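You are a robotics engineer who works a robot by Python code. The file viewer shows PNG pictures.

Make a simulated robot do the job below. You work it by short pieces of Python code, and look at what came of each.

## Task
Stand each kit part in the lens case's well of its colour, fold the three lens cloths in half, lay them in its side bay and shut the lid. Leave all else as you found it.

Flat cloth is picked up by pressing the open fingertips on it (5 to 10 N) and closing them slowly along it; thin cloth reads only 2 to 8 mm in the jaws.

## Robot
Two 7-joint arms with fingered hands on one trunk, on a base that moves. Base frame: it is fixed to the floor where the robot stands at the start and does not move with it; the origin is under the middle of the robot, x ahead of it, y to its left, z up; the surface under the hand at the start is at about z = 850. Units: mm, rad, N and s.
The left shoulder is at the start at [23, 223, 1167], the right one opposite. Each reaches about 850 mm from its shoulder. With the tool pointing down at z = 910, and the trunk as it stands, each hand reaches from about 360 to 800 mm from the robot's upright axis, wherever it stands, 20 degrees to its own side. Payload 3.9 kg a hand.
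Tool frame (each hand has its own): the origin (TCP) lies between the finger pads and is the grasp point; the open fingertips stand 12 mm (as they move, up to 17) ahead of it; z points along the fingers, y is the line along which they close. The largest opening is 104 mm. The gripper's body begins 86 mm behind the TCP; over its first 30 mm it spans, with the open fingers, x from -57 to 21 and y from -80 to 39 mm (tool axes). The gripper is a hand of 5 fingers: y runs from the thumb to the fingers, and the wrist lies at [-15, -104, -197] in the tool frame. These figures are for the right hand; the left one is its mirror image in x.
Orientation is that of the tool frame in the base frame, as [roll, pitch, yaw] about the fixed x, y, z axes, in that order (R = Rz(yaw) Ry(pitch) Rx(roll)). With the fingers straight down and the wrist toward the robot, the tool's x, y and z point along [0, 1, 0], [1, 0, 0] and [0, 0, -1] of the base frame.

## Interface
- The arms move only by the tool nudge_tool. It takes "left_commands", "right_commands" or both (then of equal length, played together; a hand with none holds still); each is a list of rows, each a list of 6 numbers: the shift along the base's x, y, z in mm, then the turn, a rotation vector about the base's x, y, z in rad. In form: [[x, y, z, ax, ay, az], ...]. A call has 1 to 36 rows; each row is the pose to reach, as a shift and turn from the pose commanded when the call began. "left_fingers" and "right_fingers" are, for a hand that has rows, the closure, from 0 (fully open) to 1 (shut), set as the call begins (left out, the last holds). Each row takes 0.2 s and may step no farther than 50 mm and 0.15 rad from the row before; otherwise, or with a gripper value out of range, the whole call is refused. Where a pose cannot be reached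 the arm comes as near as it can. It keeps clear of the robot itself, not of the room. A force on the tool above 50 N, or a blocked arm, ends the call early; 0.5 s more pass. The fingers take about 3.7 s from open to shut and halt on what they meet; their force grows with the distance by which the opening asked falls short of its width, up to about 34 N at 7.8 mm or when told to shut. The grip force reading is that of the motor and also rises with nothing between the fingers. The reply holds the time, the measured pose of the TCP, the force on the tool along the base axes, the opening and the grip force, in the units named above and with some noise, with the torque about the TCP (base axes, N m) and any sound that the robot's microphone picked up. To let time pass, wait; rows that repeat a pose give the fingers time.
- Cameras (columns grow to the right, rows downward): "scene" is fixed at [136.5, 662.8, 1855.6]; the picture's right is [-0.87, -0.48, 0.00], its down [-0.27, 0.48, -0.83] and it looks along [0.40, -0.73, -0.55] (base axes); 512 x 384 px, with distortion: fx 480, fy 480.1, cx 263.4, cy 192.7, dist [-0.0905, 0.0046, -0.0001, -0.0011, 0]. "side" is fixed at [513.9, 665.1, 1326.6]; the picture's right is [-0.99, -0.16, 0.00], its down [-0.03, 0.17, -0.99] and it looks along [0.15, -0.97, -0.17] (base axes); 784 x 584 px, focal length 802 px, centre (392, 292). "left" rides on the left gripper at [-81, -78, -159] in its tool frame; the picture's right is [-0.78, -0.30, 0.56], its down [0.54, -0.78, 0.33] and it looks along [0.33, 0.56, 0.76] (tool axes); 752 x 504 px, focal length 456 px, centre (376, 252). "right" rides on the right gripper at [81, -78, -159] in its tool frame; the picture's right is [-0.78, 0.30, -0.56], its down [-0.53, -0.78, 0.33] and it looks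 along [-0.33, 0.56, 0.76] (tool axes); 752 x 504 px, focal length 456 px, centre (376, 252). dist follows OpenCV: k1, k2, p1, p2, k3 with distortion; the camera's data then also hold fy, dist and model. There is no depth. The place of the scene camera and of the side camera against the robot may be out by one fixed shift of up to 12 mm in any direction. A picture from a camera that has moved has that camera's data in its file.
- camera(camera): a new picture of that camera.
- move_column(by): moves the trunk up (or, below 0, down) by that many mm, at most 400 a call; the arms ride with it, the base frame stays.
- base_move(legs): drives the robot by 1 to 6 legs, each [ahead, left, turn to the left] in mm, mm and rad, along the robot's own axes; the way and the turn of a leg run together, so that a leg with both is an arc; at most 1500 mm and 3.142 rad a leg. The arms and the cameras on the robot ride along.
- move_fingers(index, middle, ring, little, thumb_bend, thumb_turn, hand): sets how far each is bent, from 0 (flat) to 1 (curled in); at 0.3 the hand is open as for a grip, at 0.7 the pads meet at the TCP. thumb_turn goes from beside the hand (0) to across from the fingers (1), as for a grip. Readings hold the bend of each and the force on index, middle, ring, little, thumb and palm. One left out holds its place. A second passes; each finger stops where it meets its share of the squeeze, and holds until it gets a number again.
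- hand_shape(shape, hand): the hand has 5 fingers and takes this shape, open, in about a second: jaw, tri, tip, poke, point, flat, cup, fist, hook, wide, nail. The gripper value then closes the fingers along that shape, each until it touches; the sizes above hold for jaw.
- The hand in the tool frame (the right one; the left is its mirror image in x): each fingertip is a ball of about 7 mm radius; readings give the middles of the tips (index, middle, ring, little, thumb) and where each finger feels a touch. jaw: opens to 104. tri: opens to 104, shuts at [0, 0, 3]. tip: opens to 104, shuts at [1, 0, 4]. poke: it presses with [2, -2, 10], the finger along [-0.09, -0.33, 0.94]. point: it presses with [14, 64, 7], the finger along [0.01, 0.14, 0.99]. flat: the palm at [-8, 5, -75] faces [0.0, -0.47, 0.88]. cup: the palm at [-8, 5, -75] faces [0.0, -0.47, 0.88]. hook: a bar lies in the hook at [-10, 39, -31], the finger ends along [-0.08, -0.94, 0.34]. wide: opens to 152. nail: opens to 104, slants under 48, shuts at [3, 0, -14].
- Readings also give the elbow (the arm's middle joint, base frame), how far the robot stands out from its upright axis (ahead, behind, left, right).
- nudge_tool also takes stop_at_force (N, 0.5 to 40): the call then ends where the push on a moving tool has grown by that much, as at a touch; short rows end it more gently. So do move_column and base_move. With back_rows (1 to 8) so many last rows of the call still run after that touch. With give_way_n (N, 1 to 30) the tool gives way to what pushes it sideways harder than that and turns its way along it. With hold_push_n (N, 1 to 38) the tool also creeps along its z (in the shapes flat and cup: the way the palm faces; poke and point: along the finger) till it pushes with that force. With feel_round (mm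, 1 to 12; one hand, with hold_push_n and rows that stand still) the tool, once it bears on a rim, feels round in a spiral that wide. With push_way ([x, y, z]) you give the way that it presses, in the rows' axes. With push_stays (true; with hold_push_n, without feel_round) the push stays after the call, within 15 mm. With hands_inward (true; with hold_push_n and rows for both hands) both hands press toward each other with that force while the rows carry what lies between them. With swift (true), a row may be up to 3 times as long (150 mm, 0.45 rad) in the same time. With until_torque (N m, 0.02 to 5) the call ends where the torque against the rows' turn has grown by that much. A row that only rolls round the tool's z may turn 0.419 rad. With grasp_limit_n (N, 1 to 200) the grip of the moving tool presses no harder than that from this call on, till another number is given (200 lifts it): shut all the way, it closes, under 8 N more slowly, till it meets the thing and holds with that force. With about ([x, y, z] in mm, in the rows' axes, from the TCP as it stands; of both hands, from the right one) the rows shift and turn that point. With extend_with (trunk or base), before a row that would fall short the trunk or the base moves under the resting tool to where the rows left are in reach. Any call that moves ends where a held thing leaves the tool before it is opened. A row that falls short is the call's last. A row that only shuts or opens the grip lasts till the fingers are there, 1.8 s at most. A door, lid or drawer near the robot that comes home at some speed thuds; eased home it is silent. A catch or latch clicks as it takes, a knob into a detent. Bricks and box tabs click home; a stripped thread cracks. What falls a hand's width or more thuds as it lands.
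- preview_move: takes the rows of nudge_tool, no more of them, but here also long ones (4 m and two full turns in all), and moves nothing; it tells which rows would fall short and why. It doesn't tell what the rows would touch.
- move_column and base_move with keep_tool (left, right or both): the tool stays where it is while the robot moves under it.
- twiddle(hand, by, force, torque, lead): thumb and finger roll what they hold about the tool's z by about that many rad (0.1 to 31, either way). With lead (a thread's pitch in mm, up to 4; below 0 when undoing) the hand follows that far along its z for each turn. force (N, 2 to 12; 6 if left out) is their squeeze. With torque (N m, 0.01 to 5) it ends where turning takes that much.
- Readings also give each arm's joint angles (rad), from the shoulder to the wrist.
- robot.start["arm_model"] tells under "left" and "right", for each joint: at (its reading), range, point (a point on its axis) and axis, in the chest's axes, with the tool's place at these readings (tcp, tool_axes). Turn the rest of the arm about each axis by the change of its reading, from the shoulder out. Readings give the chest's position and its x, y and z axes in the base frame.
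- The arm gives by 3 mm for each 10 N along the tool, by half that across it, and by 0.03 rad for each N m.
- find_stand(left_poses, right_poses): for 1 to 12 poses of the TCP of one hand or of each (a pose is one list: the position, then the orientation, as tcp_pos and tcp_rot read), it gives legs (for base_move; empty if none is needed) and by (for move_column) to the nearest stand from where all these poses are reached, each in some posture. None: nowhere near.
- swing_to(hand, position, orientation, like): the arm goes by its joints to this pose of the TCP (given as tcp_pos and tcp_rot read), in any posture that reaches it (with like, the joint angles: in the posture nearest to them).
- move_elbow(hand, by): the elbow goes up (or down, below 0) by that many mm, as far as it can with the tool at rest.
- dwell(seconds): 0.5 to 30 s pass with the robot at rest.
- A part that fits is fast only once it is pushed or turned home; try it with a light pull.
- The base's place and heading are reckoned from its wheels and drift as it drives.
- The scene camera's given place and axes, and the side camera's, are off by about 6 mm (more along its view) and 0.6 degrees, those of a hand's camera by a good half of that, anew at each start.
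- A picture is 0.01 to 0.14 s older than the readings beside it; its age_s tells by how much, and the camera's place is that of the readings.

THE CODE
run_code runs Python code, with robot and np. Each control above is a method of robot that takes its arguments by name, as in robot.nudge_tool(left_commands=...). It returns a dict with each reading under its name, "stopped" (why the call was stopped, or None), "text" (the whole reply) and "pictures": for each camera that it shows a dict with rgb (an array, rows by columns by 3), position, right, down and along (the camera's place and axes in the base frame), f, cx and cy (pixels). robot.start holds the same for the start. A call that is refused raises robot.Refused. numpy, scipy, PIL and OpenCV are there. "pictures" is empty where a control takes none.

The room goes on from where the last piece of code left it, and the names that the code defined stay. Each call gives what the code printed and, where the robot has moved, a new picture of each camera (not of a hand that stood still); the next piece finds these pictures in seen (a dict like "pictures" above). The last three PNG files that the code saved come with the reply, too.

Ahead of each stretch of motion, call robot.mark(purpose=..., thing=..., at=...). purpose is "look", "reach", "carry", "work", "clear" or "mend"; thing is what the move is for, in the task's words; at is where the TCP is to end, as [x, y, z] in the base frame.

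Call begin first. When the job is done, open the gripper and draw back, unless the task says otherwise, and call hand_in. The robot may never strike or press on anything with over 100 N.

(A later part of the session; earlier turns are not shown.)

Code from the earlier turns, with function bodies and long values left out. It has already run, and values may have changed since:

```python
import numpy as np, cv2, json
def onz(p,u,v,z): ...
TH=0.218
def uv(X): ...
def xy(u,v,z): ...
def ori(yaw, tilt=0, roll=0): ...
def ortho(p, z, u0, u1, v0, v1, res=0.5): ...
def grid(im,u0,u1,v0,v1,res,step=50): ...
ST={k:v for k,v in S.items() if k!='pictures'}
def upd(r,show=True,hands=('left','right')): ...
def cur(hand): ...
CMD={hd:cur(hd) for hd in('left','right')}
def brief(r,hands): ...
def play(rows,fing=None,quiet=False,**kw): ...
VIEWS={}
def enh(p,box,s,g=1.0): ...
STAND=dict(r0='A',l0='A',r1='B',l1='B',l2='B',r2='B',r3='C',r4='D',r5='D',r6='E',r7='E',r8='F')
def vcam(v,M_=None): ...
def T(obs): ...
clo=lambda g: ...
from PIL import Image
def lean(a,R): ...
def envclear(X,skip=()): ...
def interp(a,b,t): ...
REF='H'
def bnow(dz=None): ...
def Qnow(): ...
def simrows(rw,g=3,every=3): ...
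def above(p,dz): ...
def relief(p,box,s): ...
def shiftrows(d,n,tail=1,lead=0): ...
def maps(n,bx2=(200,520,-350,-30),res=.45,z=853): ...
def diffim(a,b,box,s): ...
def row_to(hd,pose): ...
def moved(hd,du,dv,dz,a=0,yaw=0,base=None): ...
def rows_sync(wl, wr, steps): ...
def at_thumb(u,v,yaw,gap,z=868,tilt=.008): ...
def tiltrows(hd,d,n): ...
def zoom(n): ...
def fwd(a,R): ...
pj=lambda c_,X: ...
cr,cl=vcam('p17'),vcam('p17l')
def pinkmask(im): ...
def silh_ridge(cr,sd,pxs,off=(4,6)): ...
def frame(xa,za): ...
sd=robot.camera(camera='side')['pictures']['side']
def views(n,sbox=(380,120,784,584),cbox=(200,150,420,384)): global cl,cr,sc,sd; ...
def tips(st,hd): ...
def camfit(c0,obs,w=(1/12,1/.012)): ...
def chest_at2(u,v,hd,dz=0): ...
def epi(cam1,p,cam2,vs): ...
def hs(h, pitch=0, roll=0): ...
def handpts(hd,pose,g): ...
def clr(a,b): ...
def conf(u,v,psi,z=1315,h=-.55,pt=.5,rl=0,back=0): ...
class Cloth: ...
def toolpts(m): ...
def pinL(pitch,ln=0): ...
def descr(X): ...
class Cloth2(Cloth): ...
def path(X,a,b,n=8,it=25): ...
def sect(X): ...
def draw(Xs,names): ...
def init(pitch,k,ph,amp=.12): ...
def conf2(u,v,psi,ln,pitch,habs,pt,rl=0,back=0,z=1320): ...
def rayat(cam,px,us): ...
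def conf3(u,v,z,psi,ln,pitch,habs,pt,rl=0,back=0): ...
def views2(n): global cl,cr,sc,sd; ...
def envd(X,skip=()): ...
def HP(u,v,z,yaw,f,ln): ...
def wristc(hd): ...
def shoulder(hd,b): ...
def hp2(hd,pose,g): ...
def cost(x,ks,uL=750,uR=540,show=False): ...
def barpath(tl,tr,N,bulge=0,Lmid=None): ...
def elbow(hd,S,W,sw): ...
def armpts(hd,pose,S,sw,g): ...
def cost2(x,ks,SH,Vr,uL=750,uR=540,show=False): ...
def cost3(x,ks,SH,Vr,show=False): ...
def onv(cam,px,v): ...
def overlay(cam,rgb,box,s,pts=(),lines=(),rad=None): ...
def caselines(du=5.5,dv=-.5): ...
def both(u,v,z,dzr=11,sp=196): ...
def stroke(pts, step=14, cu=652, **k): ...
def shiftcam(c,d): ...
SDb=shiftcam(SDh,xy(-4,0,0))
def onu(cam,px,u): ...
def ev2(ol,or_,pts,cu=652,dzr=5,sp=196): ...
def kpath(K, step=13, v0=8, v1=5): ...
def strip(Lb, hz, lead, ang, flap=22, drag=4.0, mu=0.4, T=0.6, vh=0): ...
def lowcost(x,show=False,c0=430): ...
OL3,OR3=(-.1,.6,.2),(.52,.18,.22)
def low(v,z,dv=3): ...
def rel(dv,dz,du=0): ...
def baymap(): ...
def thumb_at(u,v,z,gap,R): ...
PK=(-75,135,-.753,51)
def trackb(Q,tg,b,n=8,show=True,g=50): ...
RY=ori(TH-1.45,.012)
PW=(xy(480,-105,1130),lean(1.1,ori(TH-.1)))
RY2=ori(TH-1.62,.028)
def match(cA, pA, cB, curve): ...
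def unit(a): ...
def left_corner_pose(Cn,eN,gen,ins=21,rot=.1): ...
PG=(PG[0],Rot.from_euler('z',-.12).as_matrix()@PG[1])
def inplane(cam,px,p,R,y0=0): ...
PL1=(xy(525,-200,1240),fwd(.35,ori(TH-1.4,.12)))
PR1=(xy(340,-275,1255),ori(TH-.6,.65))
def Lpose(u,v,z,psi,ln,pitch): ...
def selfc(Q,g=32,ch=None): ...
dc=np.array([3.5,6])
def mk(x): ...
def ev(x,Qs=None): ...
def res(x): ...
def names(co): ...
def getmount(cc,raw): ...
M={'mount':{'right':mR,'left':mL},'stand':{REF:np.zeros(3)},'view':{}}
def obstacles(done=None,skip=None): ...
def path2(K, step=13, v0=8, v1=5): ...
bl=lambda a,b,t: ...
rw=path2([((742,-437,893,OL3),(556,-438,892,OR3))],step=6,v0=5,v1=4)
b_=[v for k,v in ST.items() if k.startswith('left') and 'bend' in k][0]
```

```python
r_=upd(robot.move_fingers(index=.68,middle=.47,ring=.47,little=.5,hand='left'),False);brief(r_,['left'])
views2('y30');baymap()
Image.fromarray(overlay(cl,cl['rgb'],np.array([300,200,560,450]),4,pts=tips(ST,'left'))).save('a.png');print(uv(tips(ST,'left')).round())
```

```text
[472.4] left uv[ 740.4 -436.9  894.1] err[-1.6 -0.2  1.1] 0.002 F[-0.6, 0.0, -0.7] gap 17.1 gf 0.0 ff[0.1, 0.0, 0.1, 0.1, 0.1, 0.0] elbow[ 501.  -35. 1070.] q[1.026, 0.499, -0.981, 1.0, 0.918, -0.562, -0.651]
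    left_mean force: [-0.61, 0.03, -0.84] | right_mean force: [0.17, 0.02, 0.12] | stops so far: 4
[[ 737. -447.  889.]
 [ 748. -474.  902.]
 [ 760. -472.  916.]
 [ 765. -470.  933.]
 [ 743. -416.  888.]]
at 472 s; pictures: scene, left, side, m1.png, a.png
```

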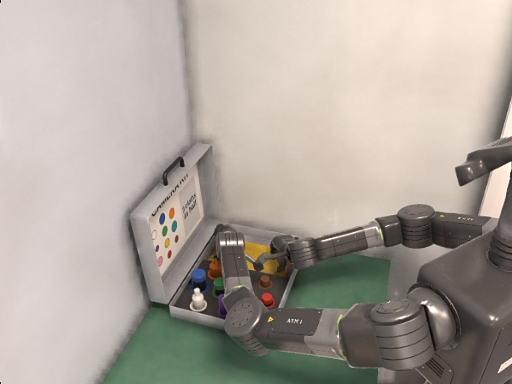

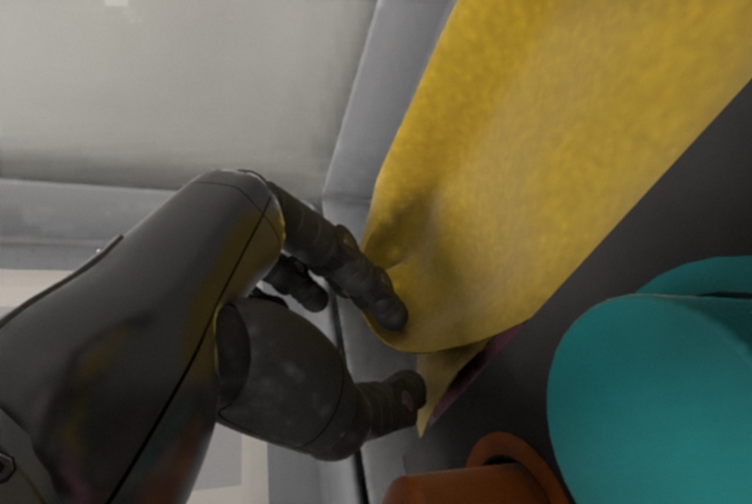

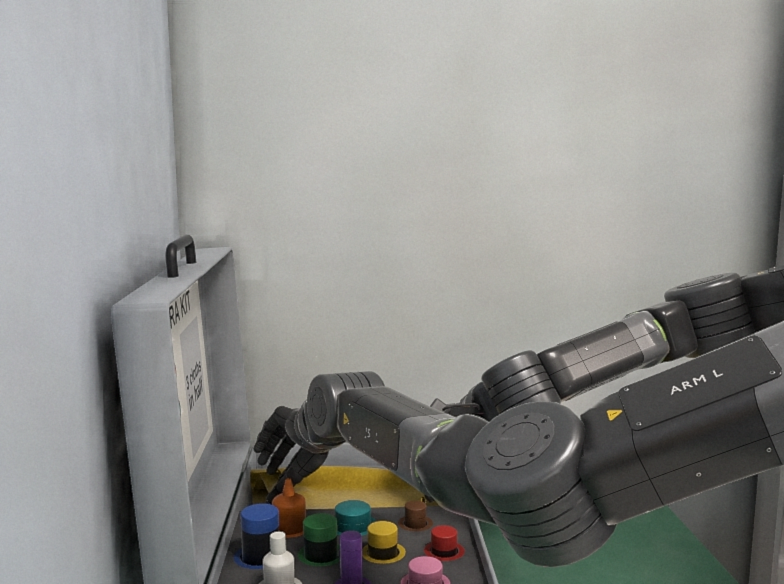

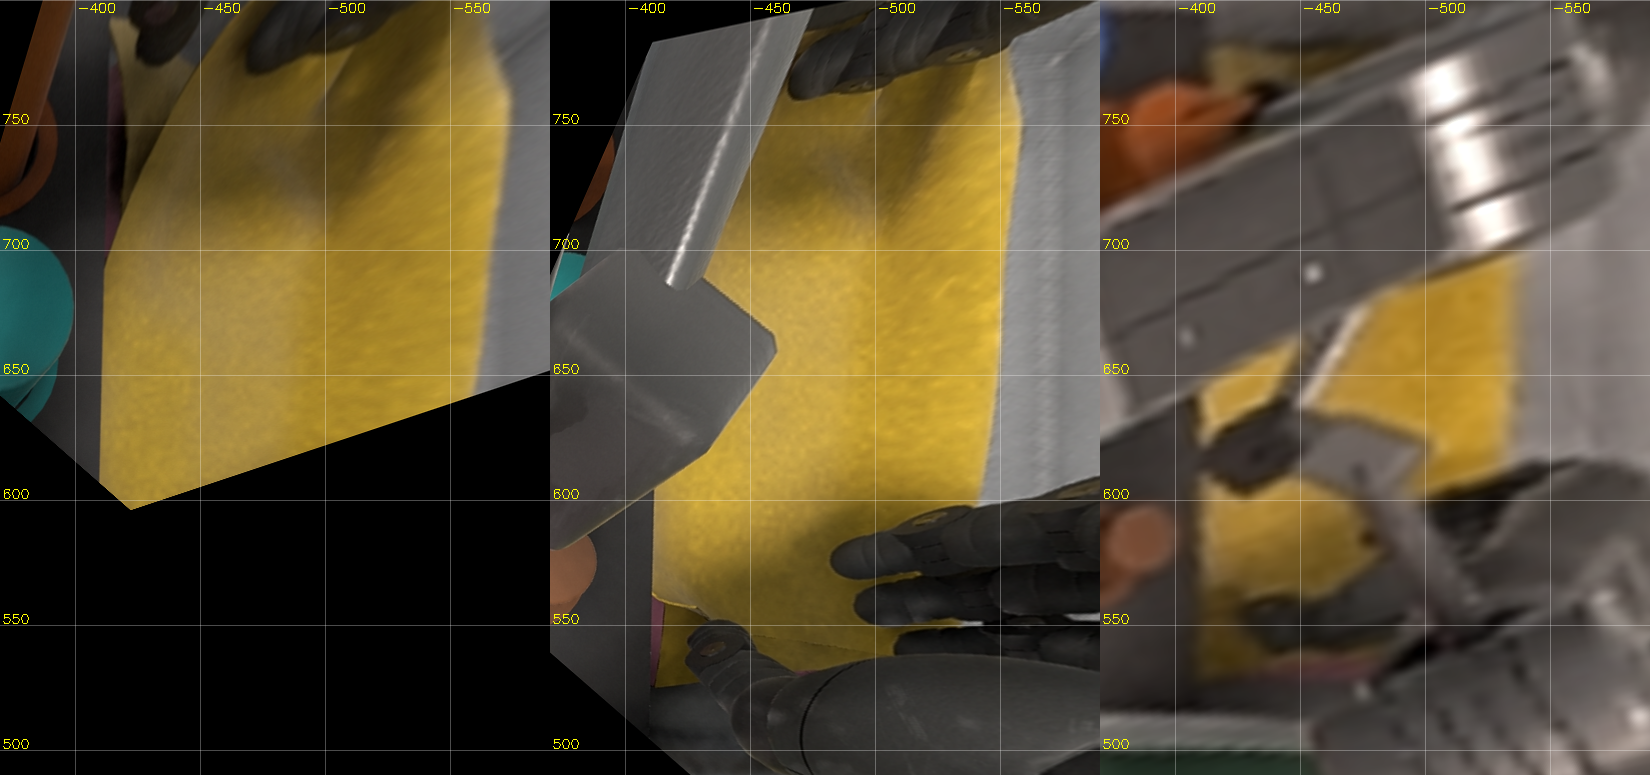

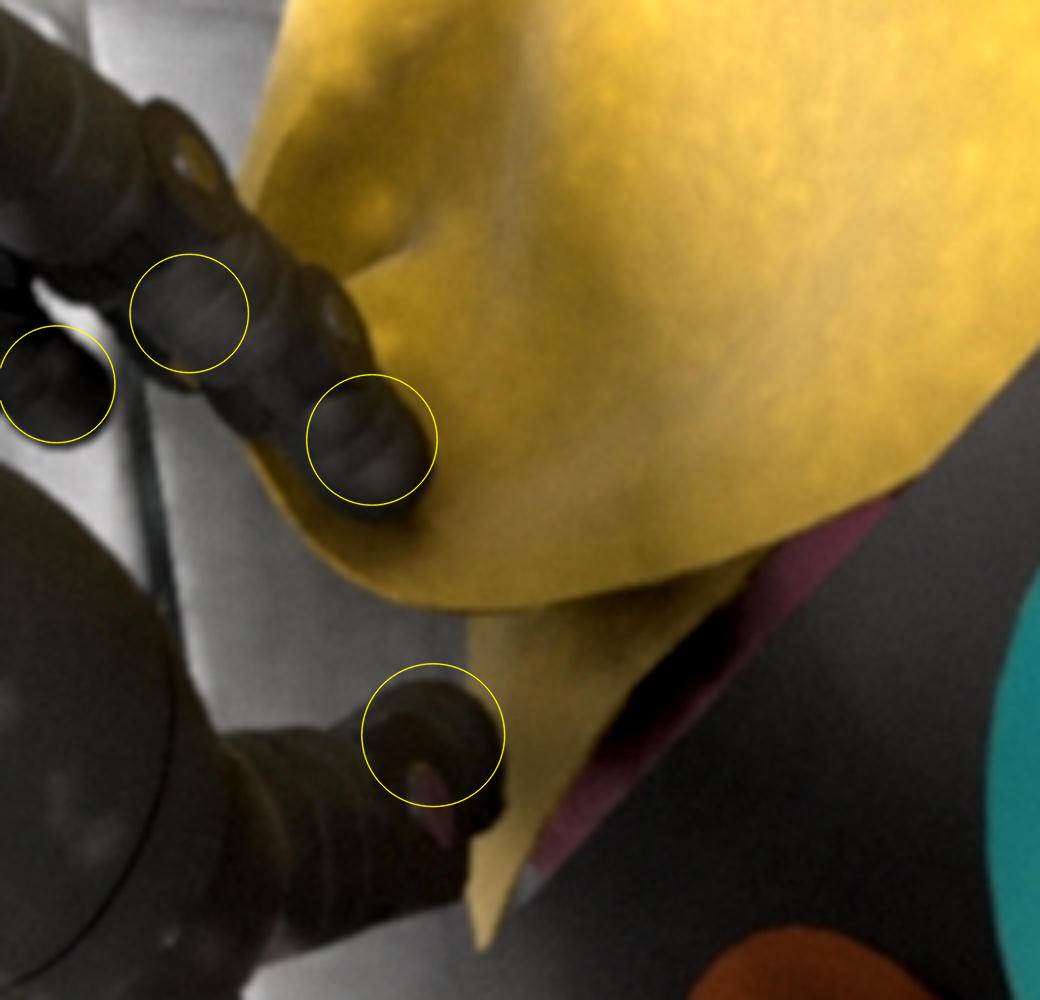

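```python
for d_ in [(8,8,1),(14,14,3),(18,20,6),(22,25,12),(22,28,25),(22,28,45),(10,20,70)]:
    print(d_,envclear(handpts('left',(CMD['left'][0]+xy(*d_),CMD['left'][1]),27)))
print(uv(handpts('left',CMD['left'],27)[16:24,:3]).round(),handpts('left',CMD['left'],27)[16:24,3])
Image.fromarray(enh(sd,np.array([240,440,340,520]),10,.7)).save('c.png')
Image.fromarray(enh(cr,np.array([110,0,310,150]),5,.7)).save('b.png')
```

```text
(8, 8, 1) 7foam#16
(14, 14, 3) 5foam#16
(18, 20, 6) 5orange#19
(22, 25, 12) 6lidlow#4
(22, 28, 25) 12orange#18
(22, 28, 45) 25lidlow#16
(10, 20, 70) 41orange#17
[[ 745. -416.  888.]
 [ 733. -405.  905.]
 [ 721. -394.  925.]
 [ 709. -387.  949.]
 [ 697. -385.  974.]
 [ 729. -436.  989.]
 [ 722. -420.  999.]
 [ 714. -404. 1009.]] [ 8. 11. 13. 17. 24. 15. 16. 17.]
at 472 s; pictures: c.png, b.png
```

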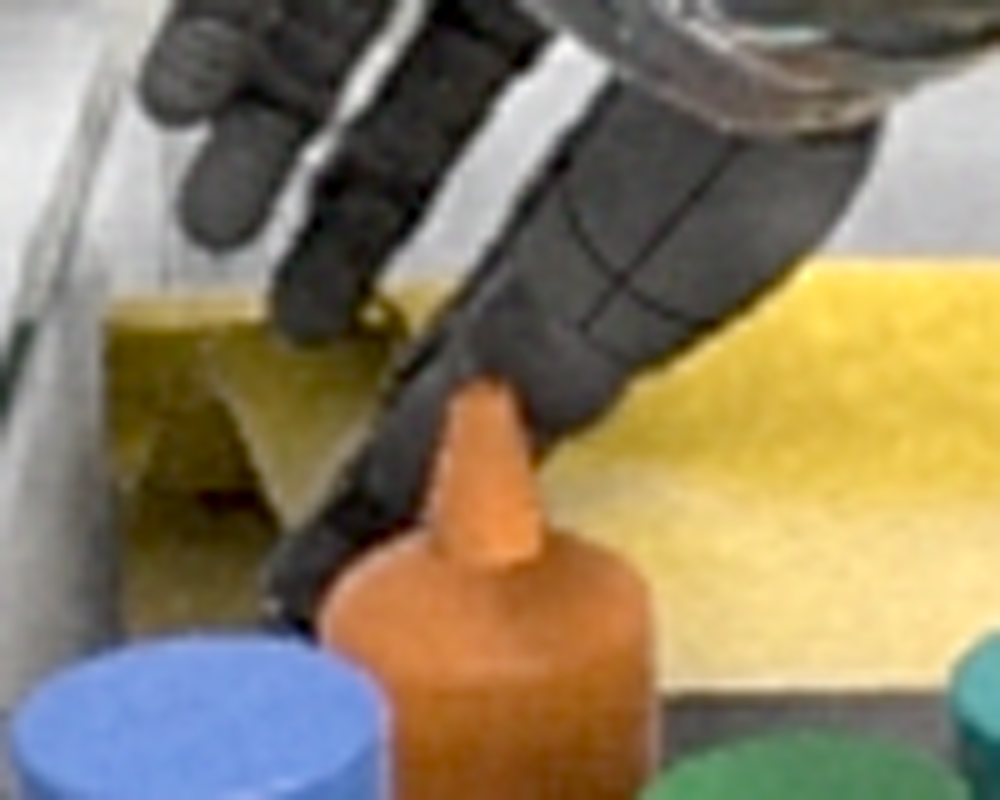

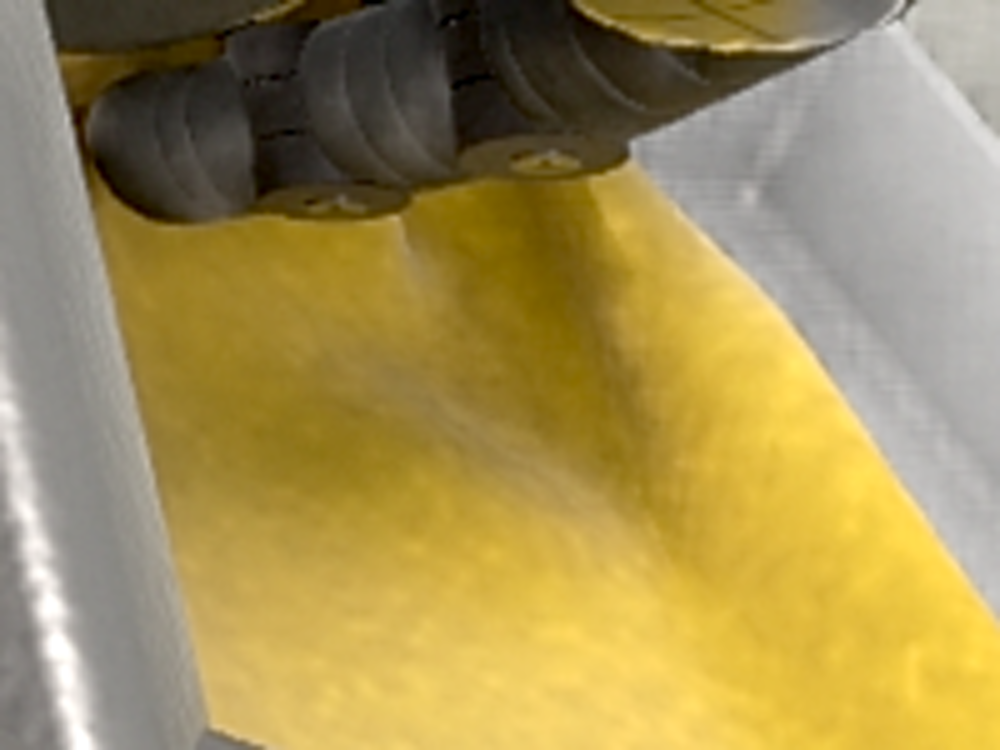

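```python
pl,Rl=CMD['left'];pr,Rr=CMD['right']
wl=[(pl+xy(*d_),Rl) for d_ in [(8,9,3),(15,17,8),(19,22,22),(16,24,50)]]
wr=[(pr+xy(*d_),Rr) for d_ in [(-1,4,5),(-3,8,14),(-4,12,28),(-4,16,52)]]
for w in wr: print(envclear(handpts('right',w,30)),end=' ')
rw=rows_sync(wl,wr,[2,2,2,2])
robot.mark(purpose='clear',thing='yellow lens cloth',at=wl[-1][0].tolist())
play(rw,stop_at_force=5)
views2('y31');baymap()
Image.fromarray(enh(sd,np.array([220,400,480,540]),4)).save('a.png')
```

```text
12foam#16 15foam#16 26foam#16 43near#16 left max step 16.0 0.0
right max step 14.0 0.0
[475.7] left uv[ 756.4 -412.6  944.3] err[-1.7 -0.   1.3] 0.002 F[-0.8, -0.2, -0.7] gap 17.1 gf 0.1 ff[0.1, 0.1, 0.0, 0.0, 0.1, 0.0] elbow[ 516.  -12. 1089.] q[1.072, 0.592, -0.953, 1.103, 0.981, -0.66, -0.67]
[475.7] right uv[ 550.3 -421.7  945.2] err[-1.7 -0.1  1.2] 0.002 F[0.1, -0.1, 0.0] gap 30.0 gf 0.1 ff[0.0, 0.0, 0.1, 0.0, 0.0, 0.0] elbow[ 184. -446. 1133.] q[1.318, -0.159, -1.573, 1.161, 0.38, -1.52, 1.677]
    left joints allow a turn about the tool's z of: [0.873, -1.222] | right joints allow a turn about the tool's z of: [0.524, -2.269] | stops so far: 4
at 476 s; pictures: scene, right, left, side, m1.png, a.png
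```

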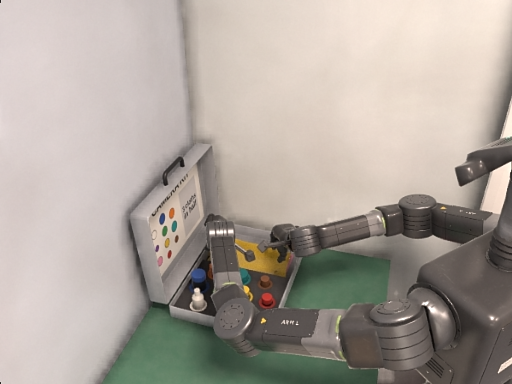

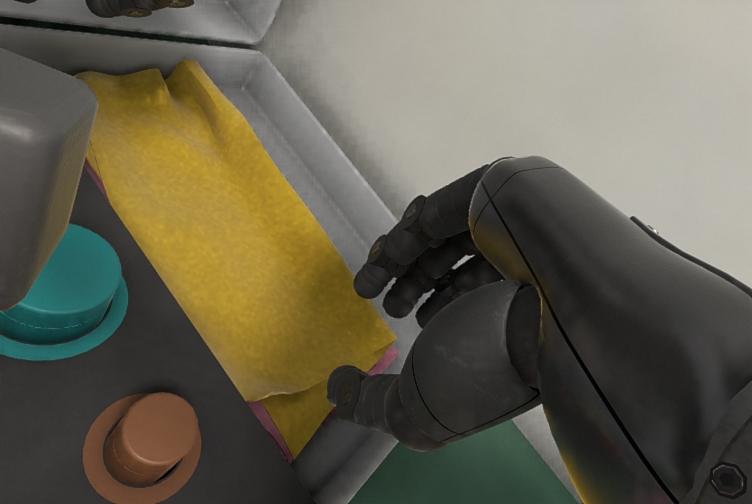

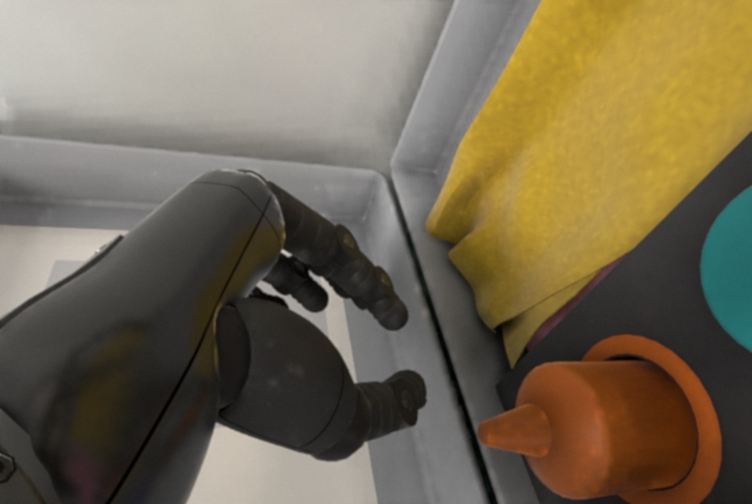

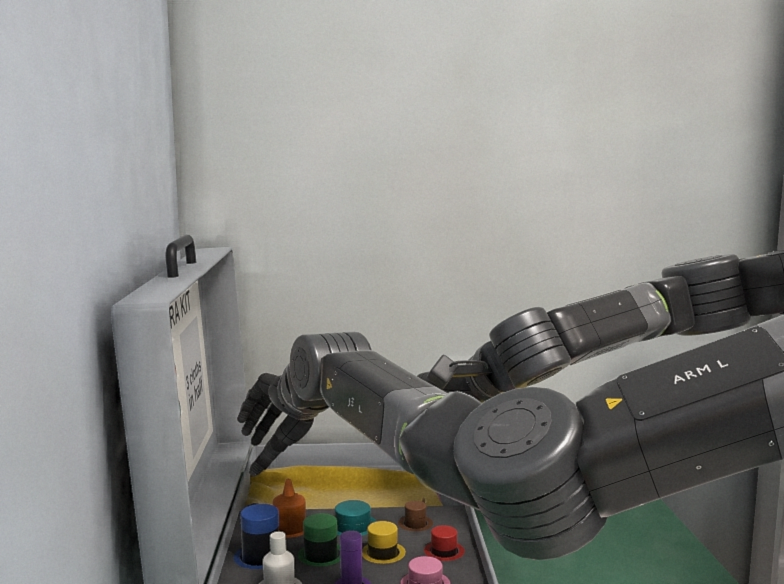

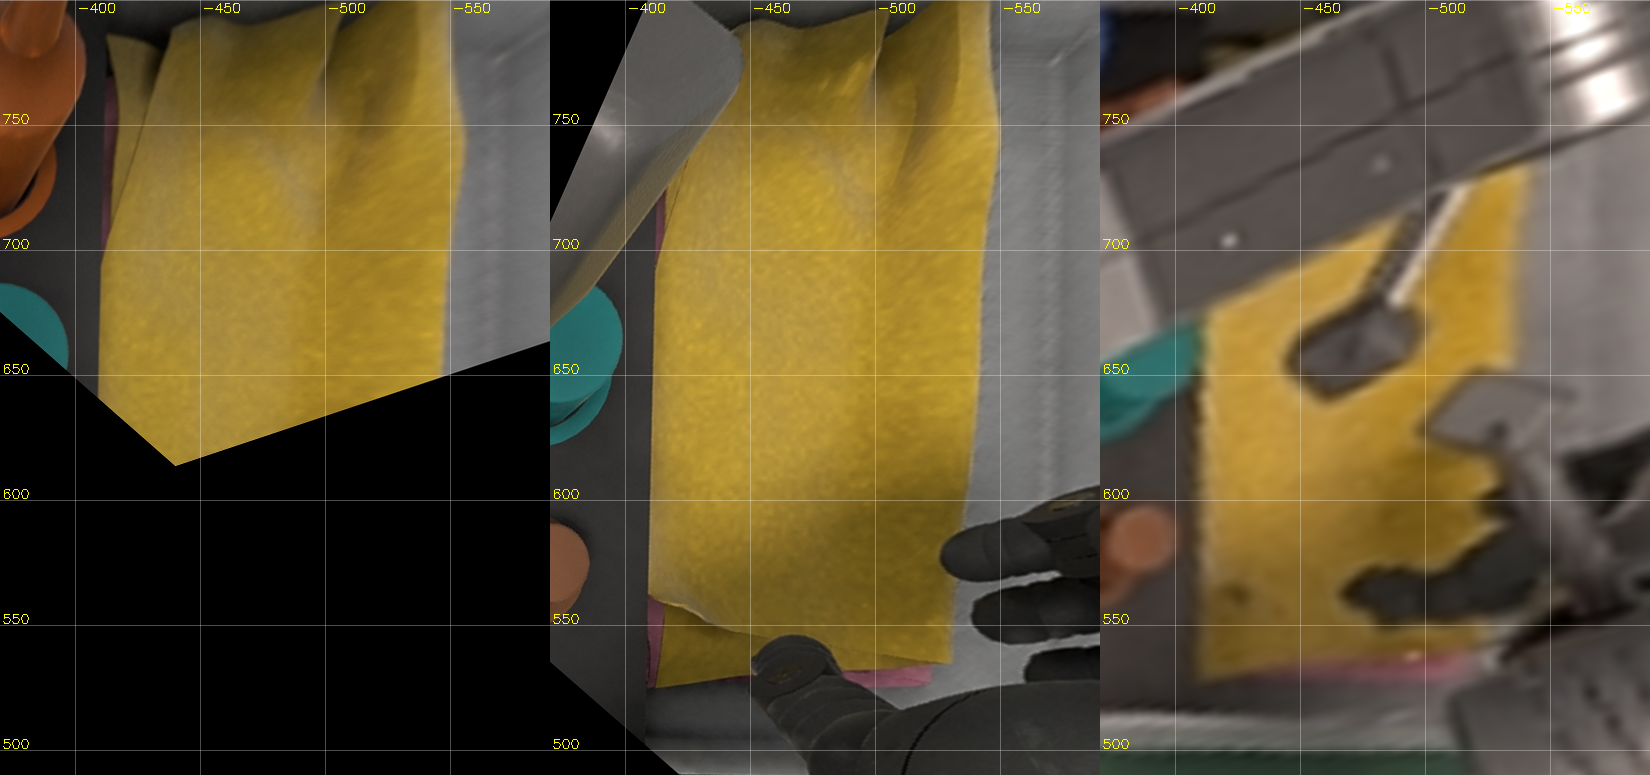

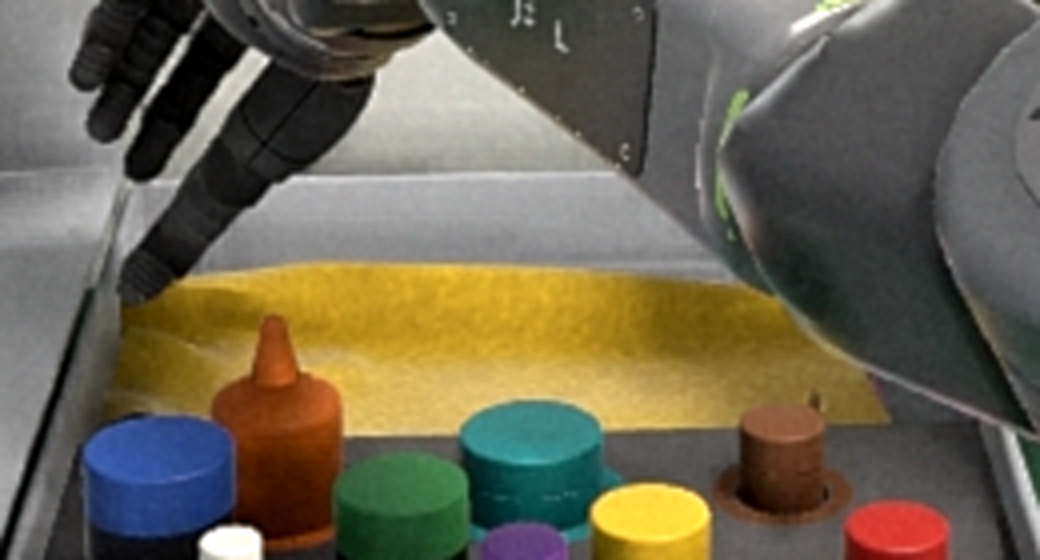

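```python
Image.fromarray(enh(cr,np.array([200,320,400,490]),5.5)).save('a.png')
Image.fromarray(enh(cl,np.array([410,180,650,400]),4.5)).save('b.png')
Image.fromarray(enh(sd,np.array([380,470,460,520]),12)).save('c.png')
```

```text
at 476 s; pictures: a.png, b.png, c.png
```

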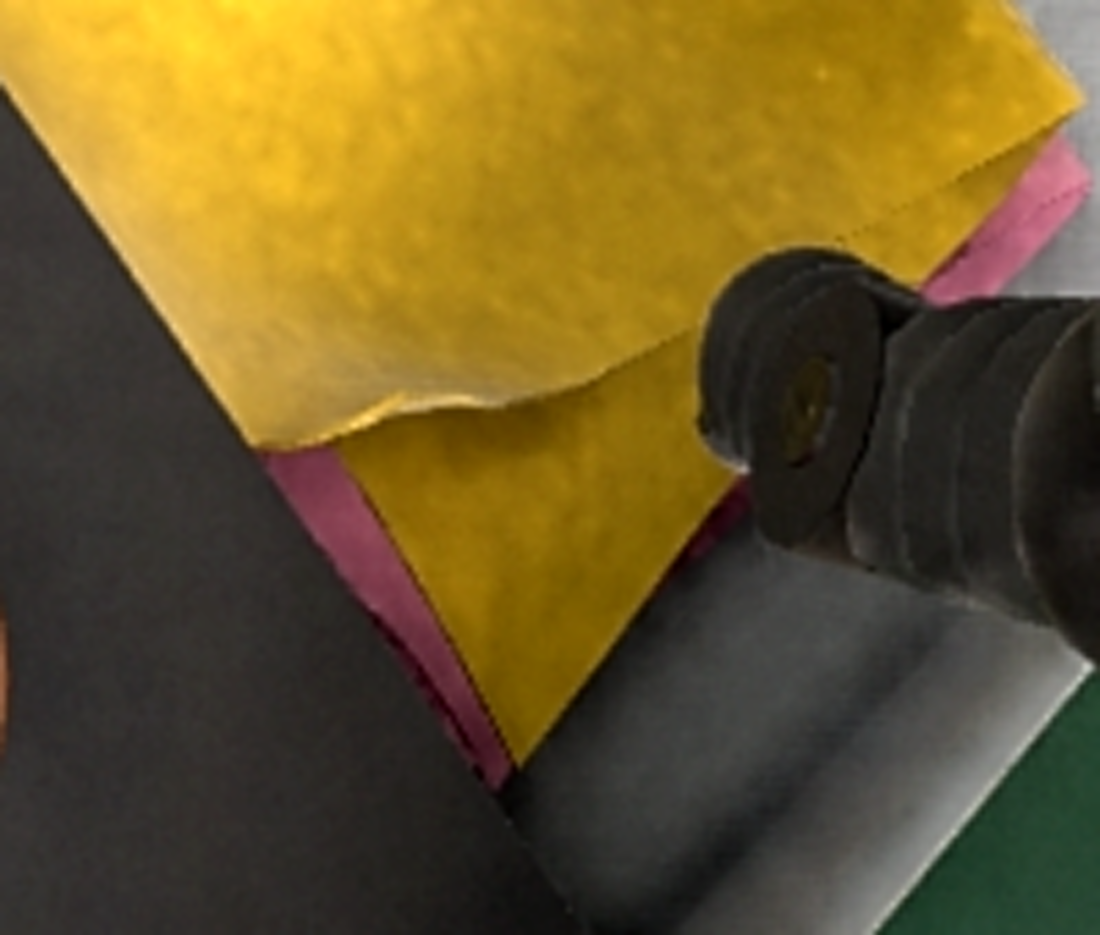

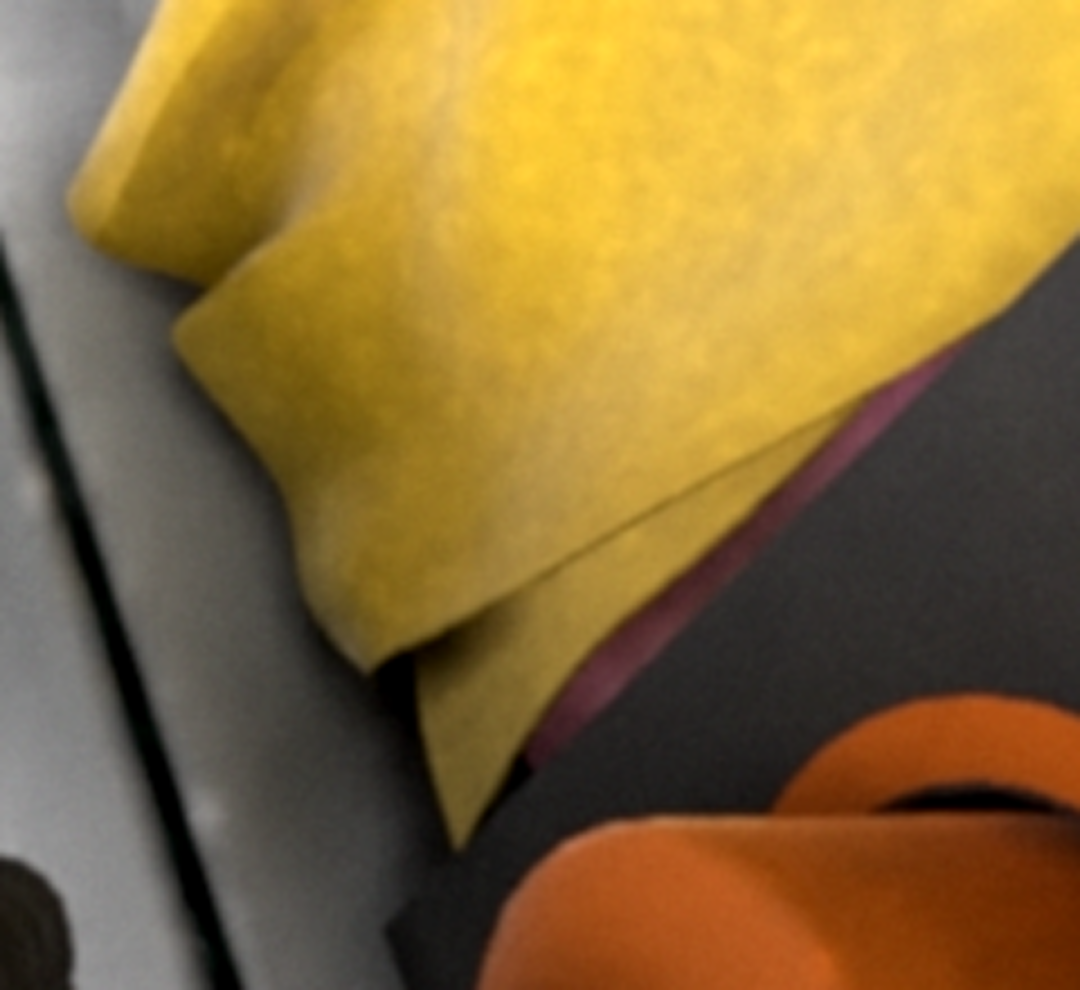

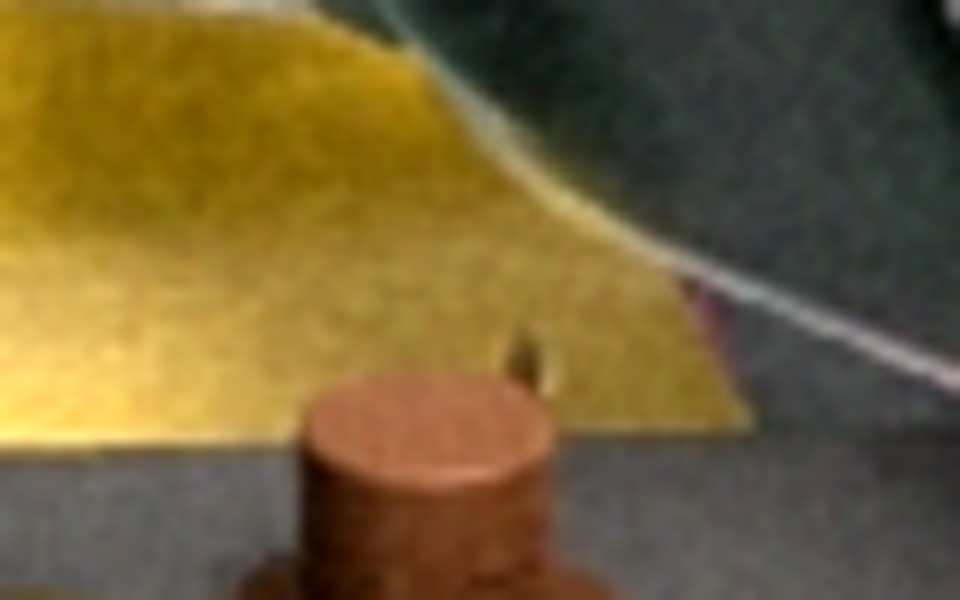

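```python
print('tab tip',T([(cr,*(np.array([272,392.5])+dc)),(SDb,423.3,497)]),T([(cr,*(np.array([272,392.5]))),(SDb,423.3,497)]))
print('lower near',T([(cr,*(np.array([294,459])+dc)),(SDb,442.5,505.5)]))
for px in [(248,401),(260,399),(290,394),(305,390),(325,381)]: print(px,uv(onz(cr,*(np.array(px)+dc*.5),875)).round())
th=tips(ST,'right')[4]-cur('right')[0];print(uv(th))
Rr=CMD['right'][1]
wr=[(xy(*p_)-th,Rr) for p_ in [(568,-426,902),(567,-425,887),(553,-419,885),(538,-413,885),(534,-411,900),(536,-405,940)]]
for w in wr: print(envclear(handpts('right',w,30)),round(clr(handpts('left',CMD['left'],27),handpts('right',w,30))[0]),end=' | ')
```

```text
tab tip (array([ 554.3, -409.4,  884.6]), [0.3, 0.3]) (array([ 555.9, -409.1,  885. ]), [1.3, 1.3])
lower near (array([ 527. , -404.5,  875. ]), [3.7, 3.7])
(248, 401) [ 560. -403.  875.]
(260, 399) [ 557. -409.  875.]
(290, 394) [ 550. -424.  875.]
(305, 390) [ 546. -433.  875.]
(325, 381) [ 543. -447.  875.]
[-10.756  18.294  -9.049]
29foam#16 -21 | 20foam#16 -31 | 14foam#16 -19 | 8foam#16 -3 | 17foam#16 6 | 44near#16 32 |
at 476 s; pictures: none, as the robot has not moved
```

```python
print(list(VIEWS.keys())[-150:])
print(PK,PW,RY,RY2,PG,PL1,PR1)
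def sees(n,P_):
    c_=vcam(n);q=pj(c_,P_);d_=(P_-c_['position'])@c_['along'];return ((q[:,0]>0)&(q[:,0]<752)&(q[:,1]>0)&(q[:,1]<504)&(d_>0)).mean()
PWt=np.array([xy(u,v,855) for u in(260,360,470) for v in(-40,80,200)])
for n in list(VIEWS.keys())[-150:]:
    if STAND.get(n)==REF and sees(n,PWt)>.4: print(n,round(sees(n,PWt),2),uv(vcam(n)['position']).round())
```

```text
['p2', 'p2l', 'p3', 'p3l', 'p4', 'p4l', 'p5', 'p5l', 'p6', 'p6l', 'p7', 'p7l', 'p8', 'p8l', 'p9', 'p9l', 'p10', 'p10l', 'p11', 'p11l', 'p12', 'p12l', 'p13', 'p13l', 'p14', 'p14l', 'p15', 'p15l', 'p16', 'p16l', 'p17', 'p17l', 'p18', 'p18l', 'p19', 'p19l', 'p20', 'p20l', 'p21', 'p21l', 'p22', 'p22l', 'p23', 'p23l', 'p24', 'p24l', 'p25', 'p25l', 'n0', 'n0l', 'n1', 'n1l', 'n2', 'n2l', 'n3', 'n3l', 'n4', 'n4l', 'n5', 'n5l', 'n6', 'n6l', 'n7', 'n7l', 'n8', 'n8l', 'n9', 'n9l', 'n10', 'n10l', 'n11', 'n11l', 'n12', 'n12l', 'n13', 'n13l', 'n14', 'n14l', 'n15', 'n15l', 'n16', 'n16l', 'n17', 'n17l', 'n18', 'n18l', 'y0', 'y0l', 'y1', 'y1l', 'y2', 'y2l', 'y3', 'y3l', 'y4', 'y4l', 'y5', 'y5l', 'y6', 'y6l', 'y7', 'y7l', 'y8', 'y8l', 'y9', 'y9l', 'y10', 'y10l', 'y11', 'y11l', 'y12', 'y12l', 'y13', 'y13l', 'y14', 'y14l', 'y15', 'y15l', 'y16', 'y16l', 'y17', 'y17l', 'y18', 'y18l', 'y19', 'y19l', 'y20', 'y20l', 'y21', 'y21l', 'y22', 'y22l', 'y23', 'y23l', 'y24', 'y24l', 'y25', 'y25l', 'y26', 'y26l', 'y27', 'y27l', 'y28', 'y28l', 'y29', 'y29l', 'y30', 'y30l', 'y31', 'y31l']
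(-75, 135, -0.753, 51) (array([ 491.348,    1.298, 1130.   ]), array([[-0.   ,  0.981,  0.193],
       [ 0.462,  0.171, -0.87 ],
       [-0.887,  0.089, -0.454]])) [[ 0.943  0.332  0.004]
 [ 0.332 -0.943 -0.011]
 [ 0.     0.012 -1.   ]] [[ 0.986  0.168  0.005]
 [ 0.168 -0.985 -0.028]
 [ 0.     0.028 -1.   ]] (array([ 540.51 , -150.114, 1125.821]), array([[ 0.213,  0.833,  0.51 ],
       [ 0.014,  0.52 , -0.854],
       [-0.977,  0.189,  0.099]])) (array([ 555.83 ,  -81.721, 1240.   ]), array([[ 0.867,  0.326,  0.377],
       [ 0.366, -0.93 , -0.037],
       [ 0.338,  0.17 , -0.926]])) (array([ 391.429, -194.957, 1255.   ]), array([[ 0.373,  0.739,  0.562],
       [ 0.928, -0.297, -0.226],
       [ 0.   ,  0.605, -0.796]]))
at 476 s; pictures: none, as the robot has not moved
```

```python
M['stand']={k:np.zeros(3) for k in set(STAND.values())}
cand=[]
for i,n in enumerate(VIEWS):
    if n in STAND:
        try:
            f_=sees(n,PWt)
            if f_>.2: cand.append(n);print(i,n,STAND[n],round(f_,2),uv(vcam(n)['position']).round(),VIEWS[n]['st'].get('clock'))
        except Exception as e: pass
```

```text
4 l2 B 0.33 [ 496.  -11. 1359.] 6.9
9 r6 E 0.44 [ 349.  121. 1328.] 20.8
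10 r7 E 0.33 [ 368.  -57. 1222.] 24.4
11 r8 F 0.33 [ 363.  -54. 1223.] 30.0
23 g_red F 0.22 [ 430.  135. 1047.] 79.0
24 c_red F 0.22 [ 430.  135. 1048.] 80.8
45 w0 G 0.56 [ 273.   42. 1167.] 162.0
46 w1 G 0.44 [ 265.   46. 1026.] 166.1
47 w1l G 0.44 [ 268.  123. 1028.] 166.1
48 w2 G 0.44 [ 264.   47. 1017.] 170.4
49 w3 G 0.44 [ 264.   46. 1045.] 173.3
50 w3l G 0.44 [ 268.  124. 1046.] 173.3
51 w4 G 0.44 [ 274.   47. 1017.] 178.2
52 w4l G 0.44 [ 267.  115. 1016.] 178.2
53 w5 G 0.44 [ 278.   49. 1018.] 180.4
54 w5l G 0.44 [ 272.  114. 1019.] 180.4
55 w6 G 0.44 [ 277.   49. 1017.] 185.1
56 w6l G 0.44 [ 270.  114. 1017.] 185.1
57 w7 G 0.56 [ 308.   40. 1128.] 187.5
58 w7l G 0.56 [ 312.  119. 1131.] 187.5
59 x0l G 0.33 [ 386.  210. 1181.] 192.6
78 p9 H 0.22 [ 299.   40. 1009.] 226.5
80 p10 H 0.22 [ 299.   41. 1041.] 229.5
88 p14 H 0.22 [ 312.   -6. 1022.] 241.2
90 p15 H 0.22 [ 308.  -15. 1054.] 244.5
at 476 s; pictures: none, as the robot has not moved
```

```python
ims=[]
for n in ['w7','w7l','x0l','p15']:
    ims.append(grid(ortho(vcam(n),853,200,560,-120,260,.8),200,560,-120,260,.8))
Image.fromarray(np.vstack([np.hstack(ims[:2]),np.hstack(ims[2:])])).save('a.png')
Image.fromarray(np.vstack([np.hstack([vcam(n)['rgb'] for n in ['w7l','w7']]),np.hstack([vcam(n)['rgb'] for n in ['x0l','p15']])])).save('b.png')
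```

```text
at 476 s; pictures: a.png, b.png
```

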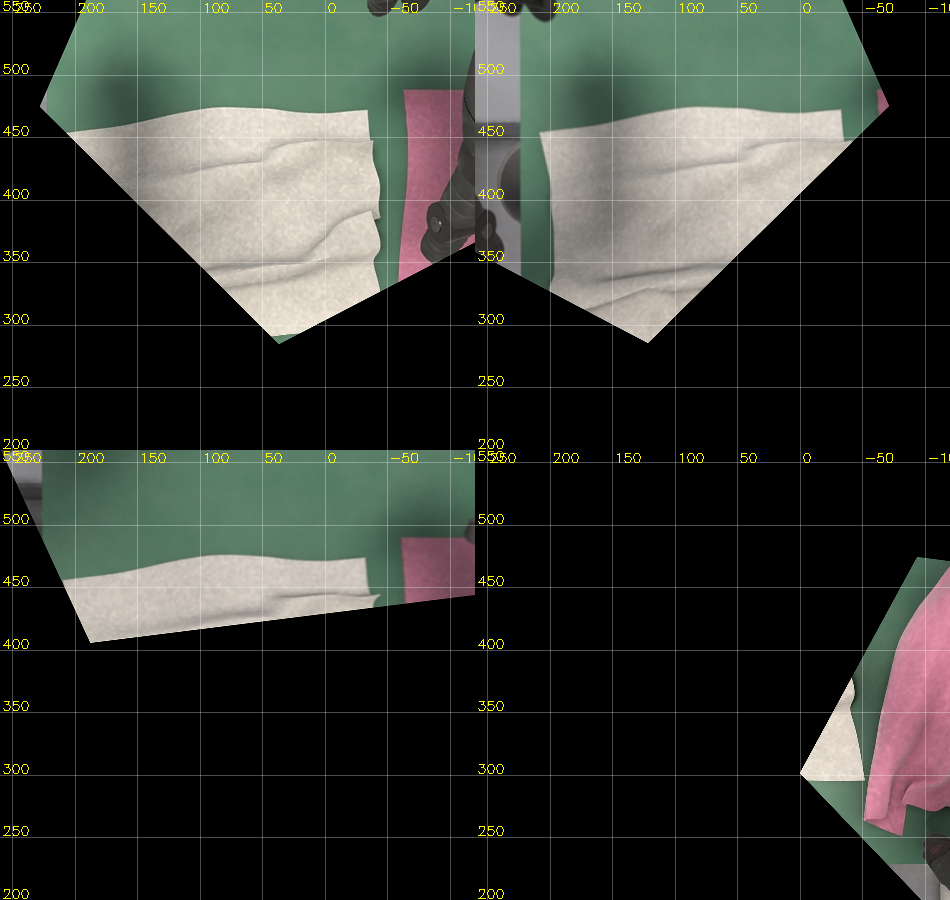

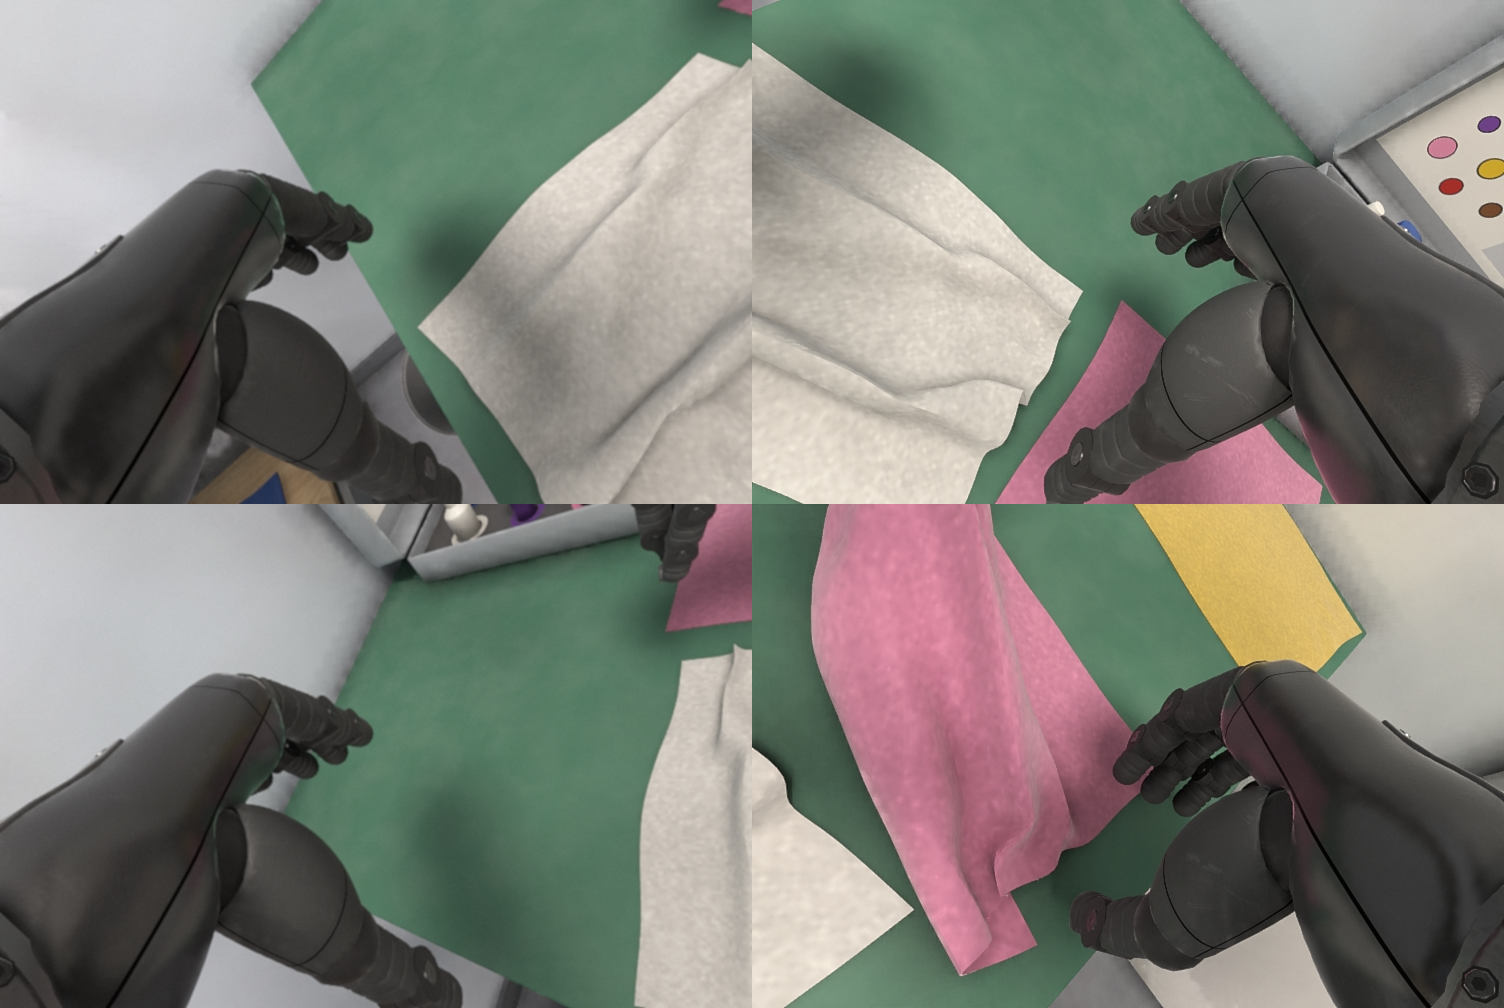

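```python
Rl=CMD['left'][1];LW=(xy(690,-190,1140),lean(1.0,ori(TH-.5)))
wl=[(xy(*p_),interp((np.zeros(3),Rl),LW,t)[1]) for p_,t in [((752,-398,1000),.0),((742,-375,1050),.1),((730,-335,1090),.3),((716,-290,1115),.5),((703,-240,1132),.75),((690,-190,1140),1)]]
wr=[(xy(*p_)-th,Rr) for p_ in [(560,-415,915),(568,-419,888),(553,-412,886.5),(538,-407,886.5),(534,-405,905),(530,-390,985)]]
rw=rows_sync(wl,wr,[3,3,2,2,3,4]);simrows(rw,30,2)
```

```text
left max step 30.0 0.188
right max step 27.0 0.0
row1 self 11 (36,36)
      l [ 1.08  0.6  -0.95  1.12  0.98 -0.68 -0.66] sw1.09 el [ 520.  -10. 1092.] hand 33orange#17 arm 118lidleft#0 err 0
      r [ 1.31 -0.17 -1.58  1.11  0.38 -1.49  1.67] sw1.40 el [ 189. -441. 1131.] hand 43near#16 arm 74cab#5 err 0
row3 self -36 (36,36)
      l [ 1.13  0.66 -0.93  1.23  0.98 -0.78 -0.61] sw1.09 el [ 529.    6. 1108.] hand 57lidback#12 arm 121lidleft#0 err 0
      r [ 1.29 -0.22 -1.59  0.98  0.37 -1.4   1.65] sw1.40 el [ 194. -427. 1126.] hand 33foam#16 arm 85cab#5 err 0
row5 self 7 (36,36)
      l [ 1.14  0.72 -0.89  1.32  1.02 -0.84 -0.53] sw1.08 el [ 533.   23. 1116.] hand 62lidback#12 arm 120lidtop#0 err 0
      r [ 1.26 -0.25 -1.61  0.89  0.35 -1.34  1.65] sw1.40 el [ 197. -415. 1117.] hand 18foam#16 arm 91cab#6 err 0
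row7 self 64 (36,36)
      l [ 1.11  0.81 -0.8   1.44  1.09 -0.86 -0.34] sw1.05 el [ 534.   56. 1120.] hand 47lidtop#15 arm 121lidtop#0 err 0
      r [ 1.25 -0.24 -1.62  0.91  0.34 -1.34  1.67] sw1.40 el [ 195. -417. 1113.] hand 12foam#16 arm 90cab#6 err 0
row9 self 122 (36,36)
      l [ 0.99  0.97 -0.65  1.6   1.19 -0.81 -0.04] sw1.06 el [ 525.  113. 1119.] hand 35lidtop#14 arm 145lidtop#0 err 0
      r [ 1.24 -0.19 -1.62  1.04  0.33 -1.41  1.71] sw1.40 el [ 186. -433. 1109.] hand 6foam#16 arm 78cab#5 err 0
row11 self 128 (16,36)
      l [ 0.82  1.12 -0.53  1.72  1.26 -0.7   0.26] sw1.13 el [ 509.  167. 1124.] hand 35lidtop#14 arm 183lidtop#0 err 0
      r [ 1.24 -0.16 -1.62  1.1   0.33 -1.45  1.72] sw1.39 el [ 182. -439. 1109.] hand 6foam#16 arm 72cab#5 err 0
row13 self 122 (16,36)
      l [ 0.63  1.27 -0.42  1.81  1.29 -0.54  0.55] sw1.25 el [ 489.  212. 1141.] hand 37lidtop#14 arm 215table#4 err 0
      r [ 1.27 -0.15 -1.61  1.15  0.35 -1.48  1.71] sw1.39 el [ 181. -445. 1116.] hand 20foam#16 arm 69cab#5 err 0
row15 self 111 (16,36)
      l [ 0.35  1.49 -0.32  1.9   1.18 -0.27  1.04] sw1.50 el [ 467.  255. 1190.] hand 48lidleft#14 arm 235wall#0 err 0
      r [ 1.33 -0.14 -1.56  1.23  0.39 -1.57  1.68] sw1.39 el [ 184. -451. 1137.] hand 50near#16 arm 67cab#5 err 0
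row17 self 109 (16,36)
      l [-0.09  1.31  0.24  1.95  1.19 -0.41  1.03] sw1.28 el [ 447.  262. 1134.] hand 59lidleft#13 arm 210table#4 err 0
      r [ 1.38 -0.14 -1.52  1.27  0.43 -1.63  1.65] sw1.39 el [ 188. -453. 1154.] hand 83near#16 arm 68cab#5 err 0
every row is in reach
left fingertips at the last pose, as now bent (base frame): [[721.0, -44.0, 1147.0], [751.0, -36.0, 1145.0], [757.0, -23.0, 1135.0], [759.0, -5.0, 1131.0], [693.0, -38.0, 1131.0]]
right fingertips at the last pose, as now bent (base frame): [[634.0, -294.0, 997.0], [622.0, -305.0, 997.0], [610.0, -317.0, 1000.0], [598.0, -326.0, 1011.0], [600.0, -266.0, 985.0]]
at 476 s; pictures: scene, side
```

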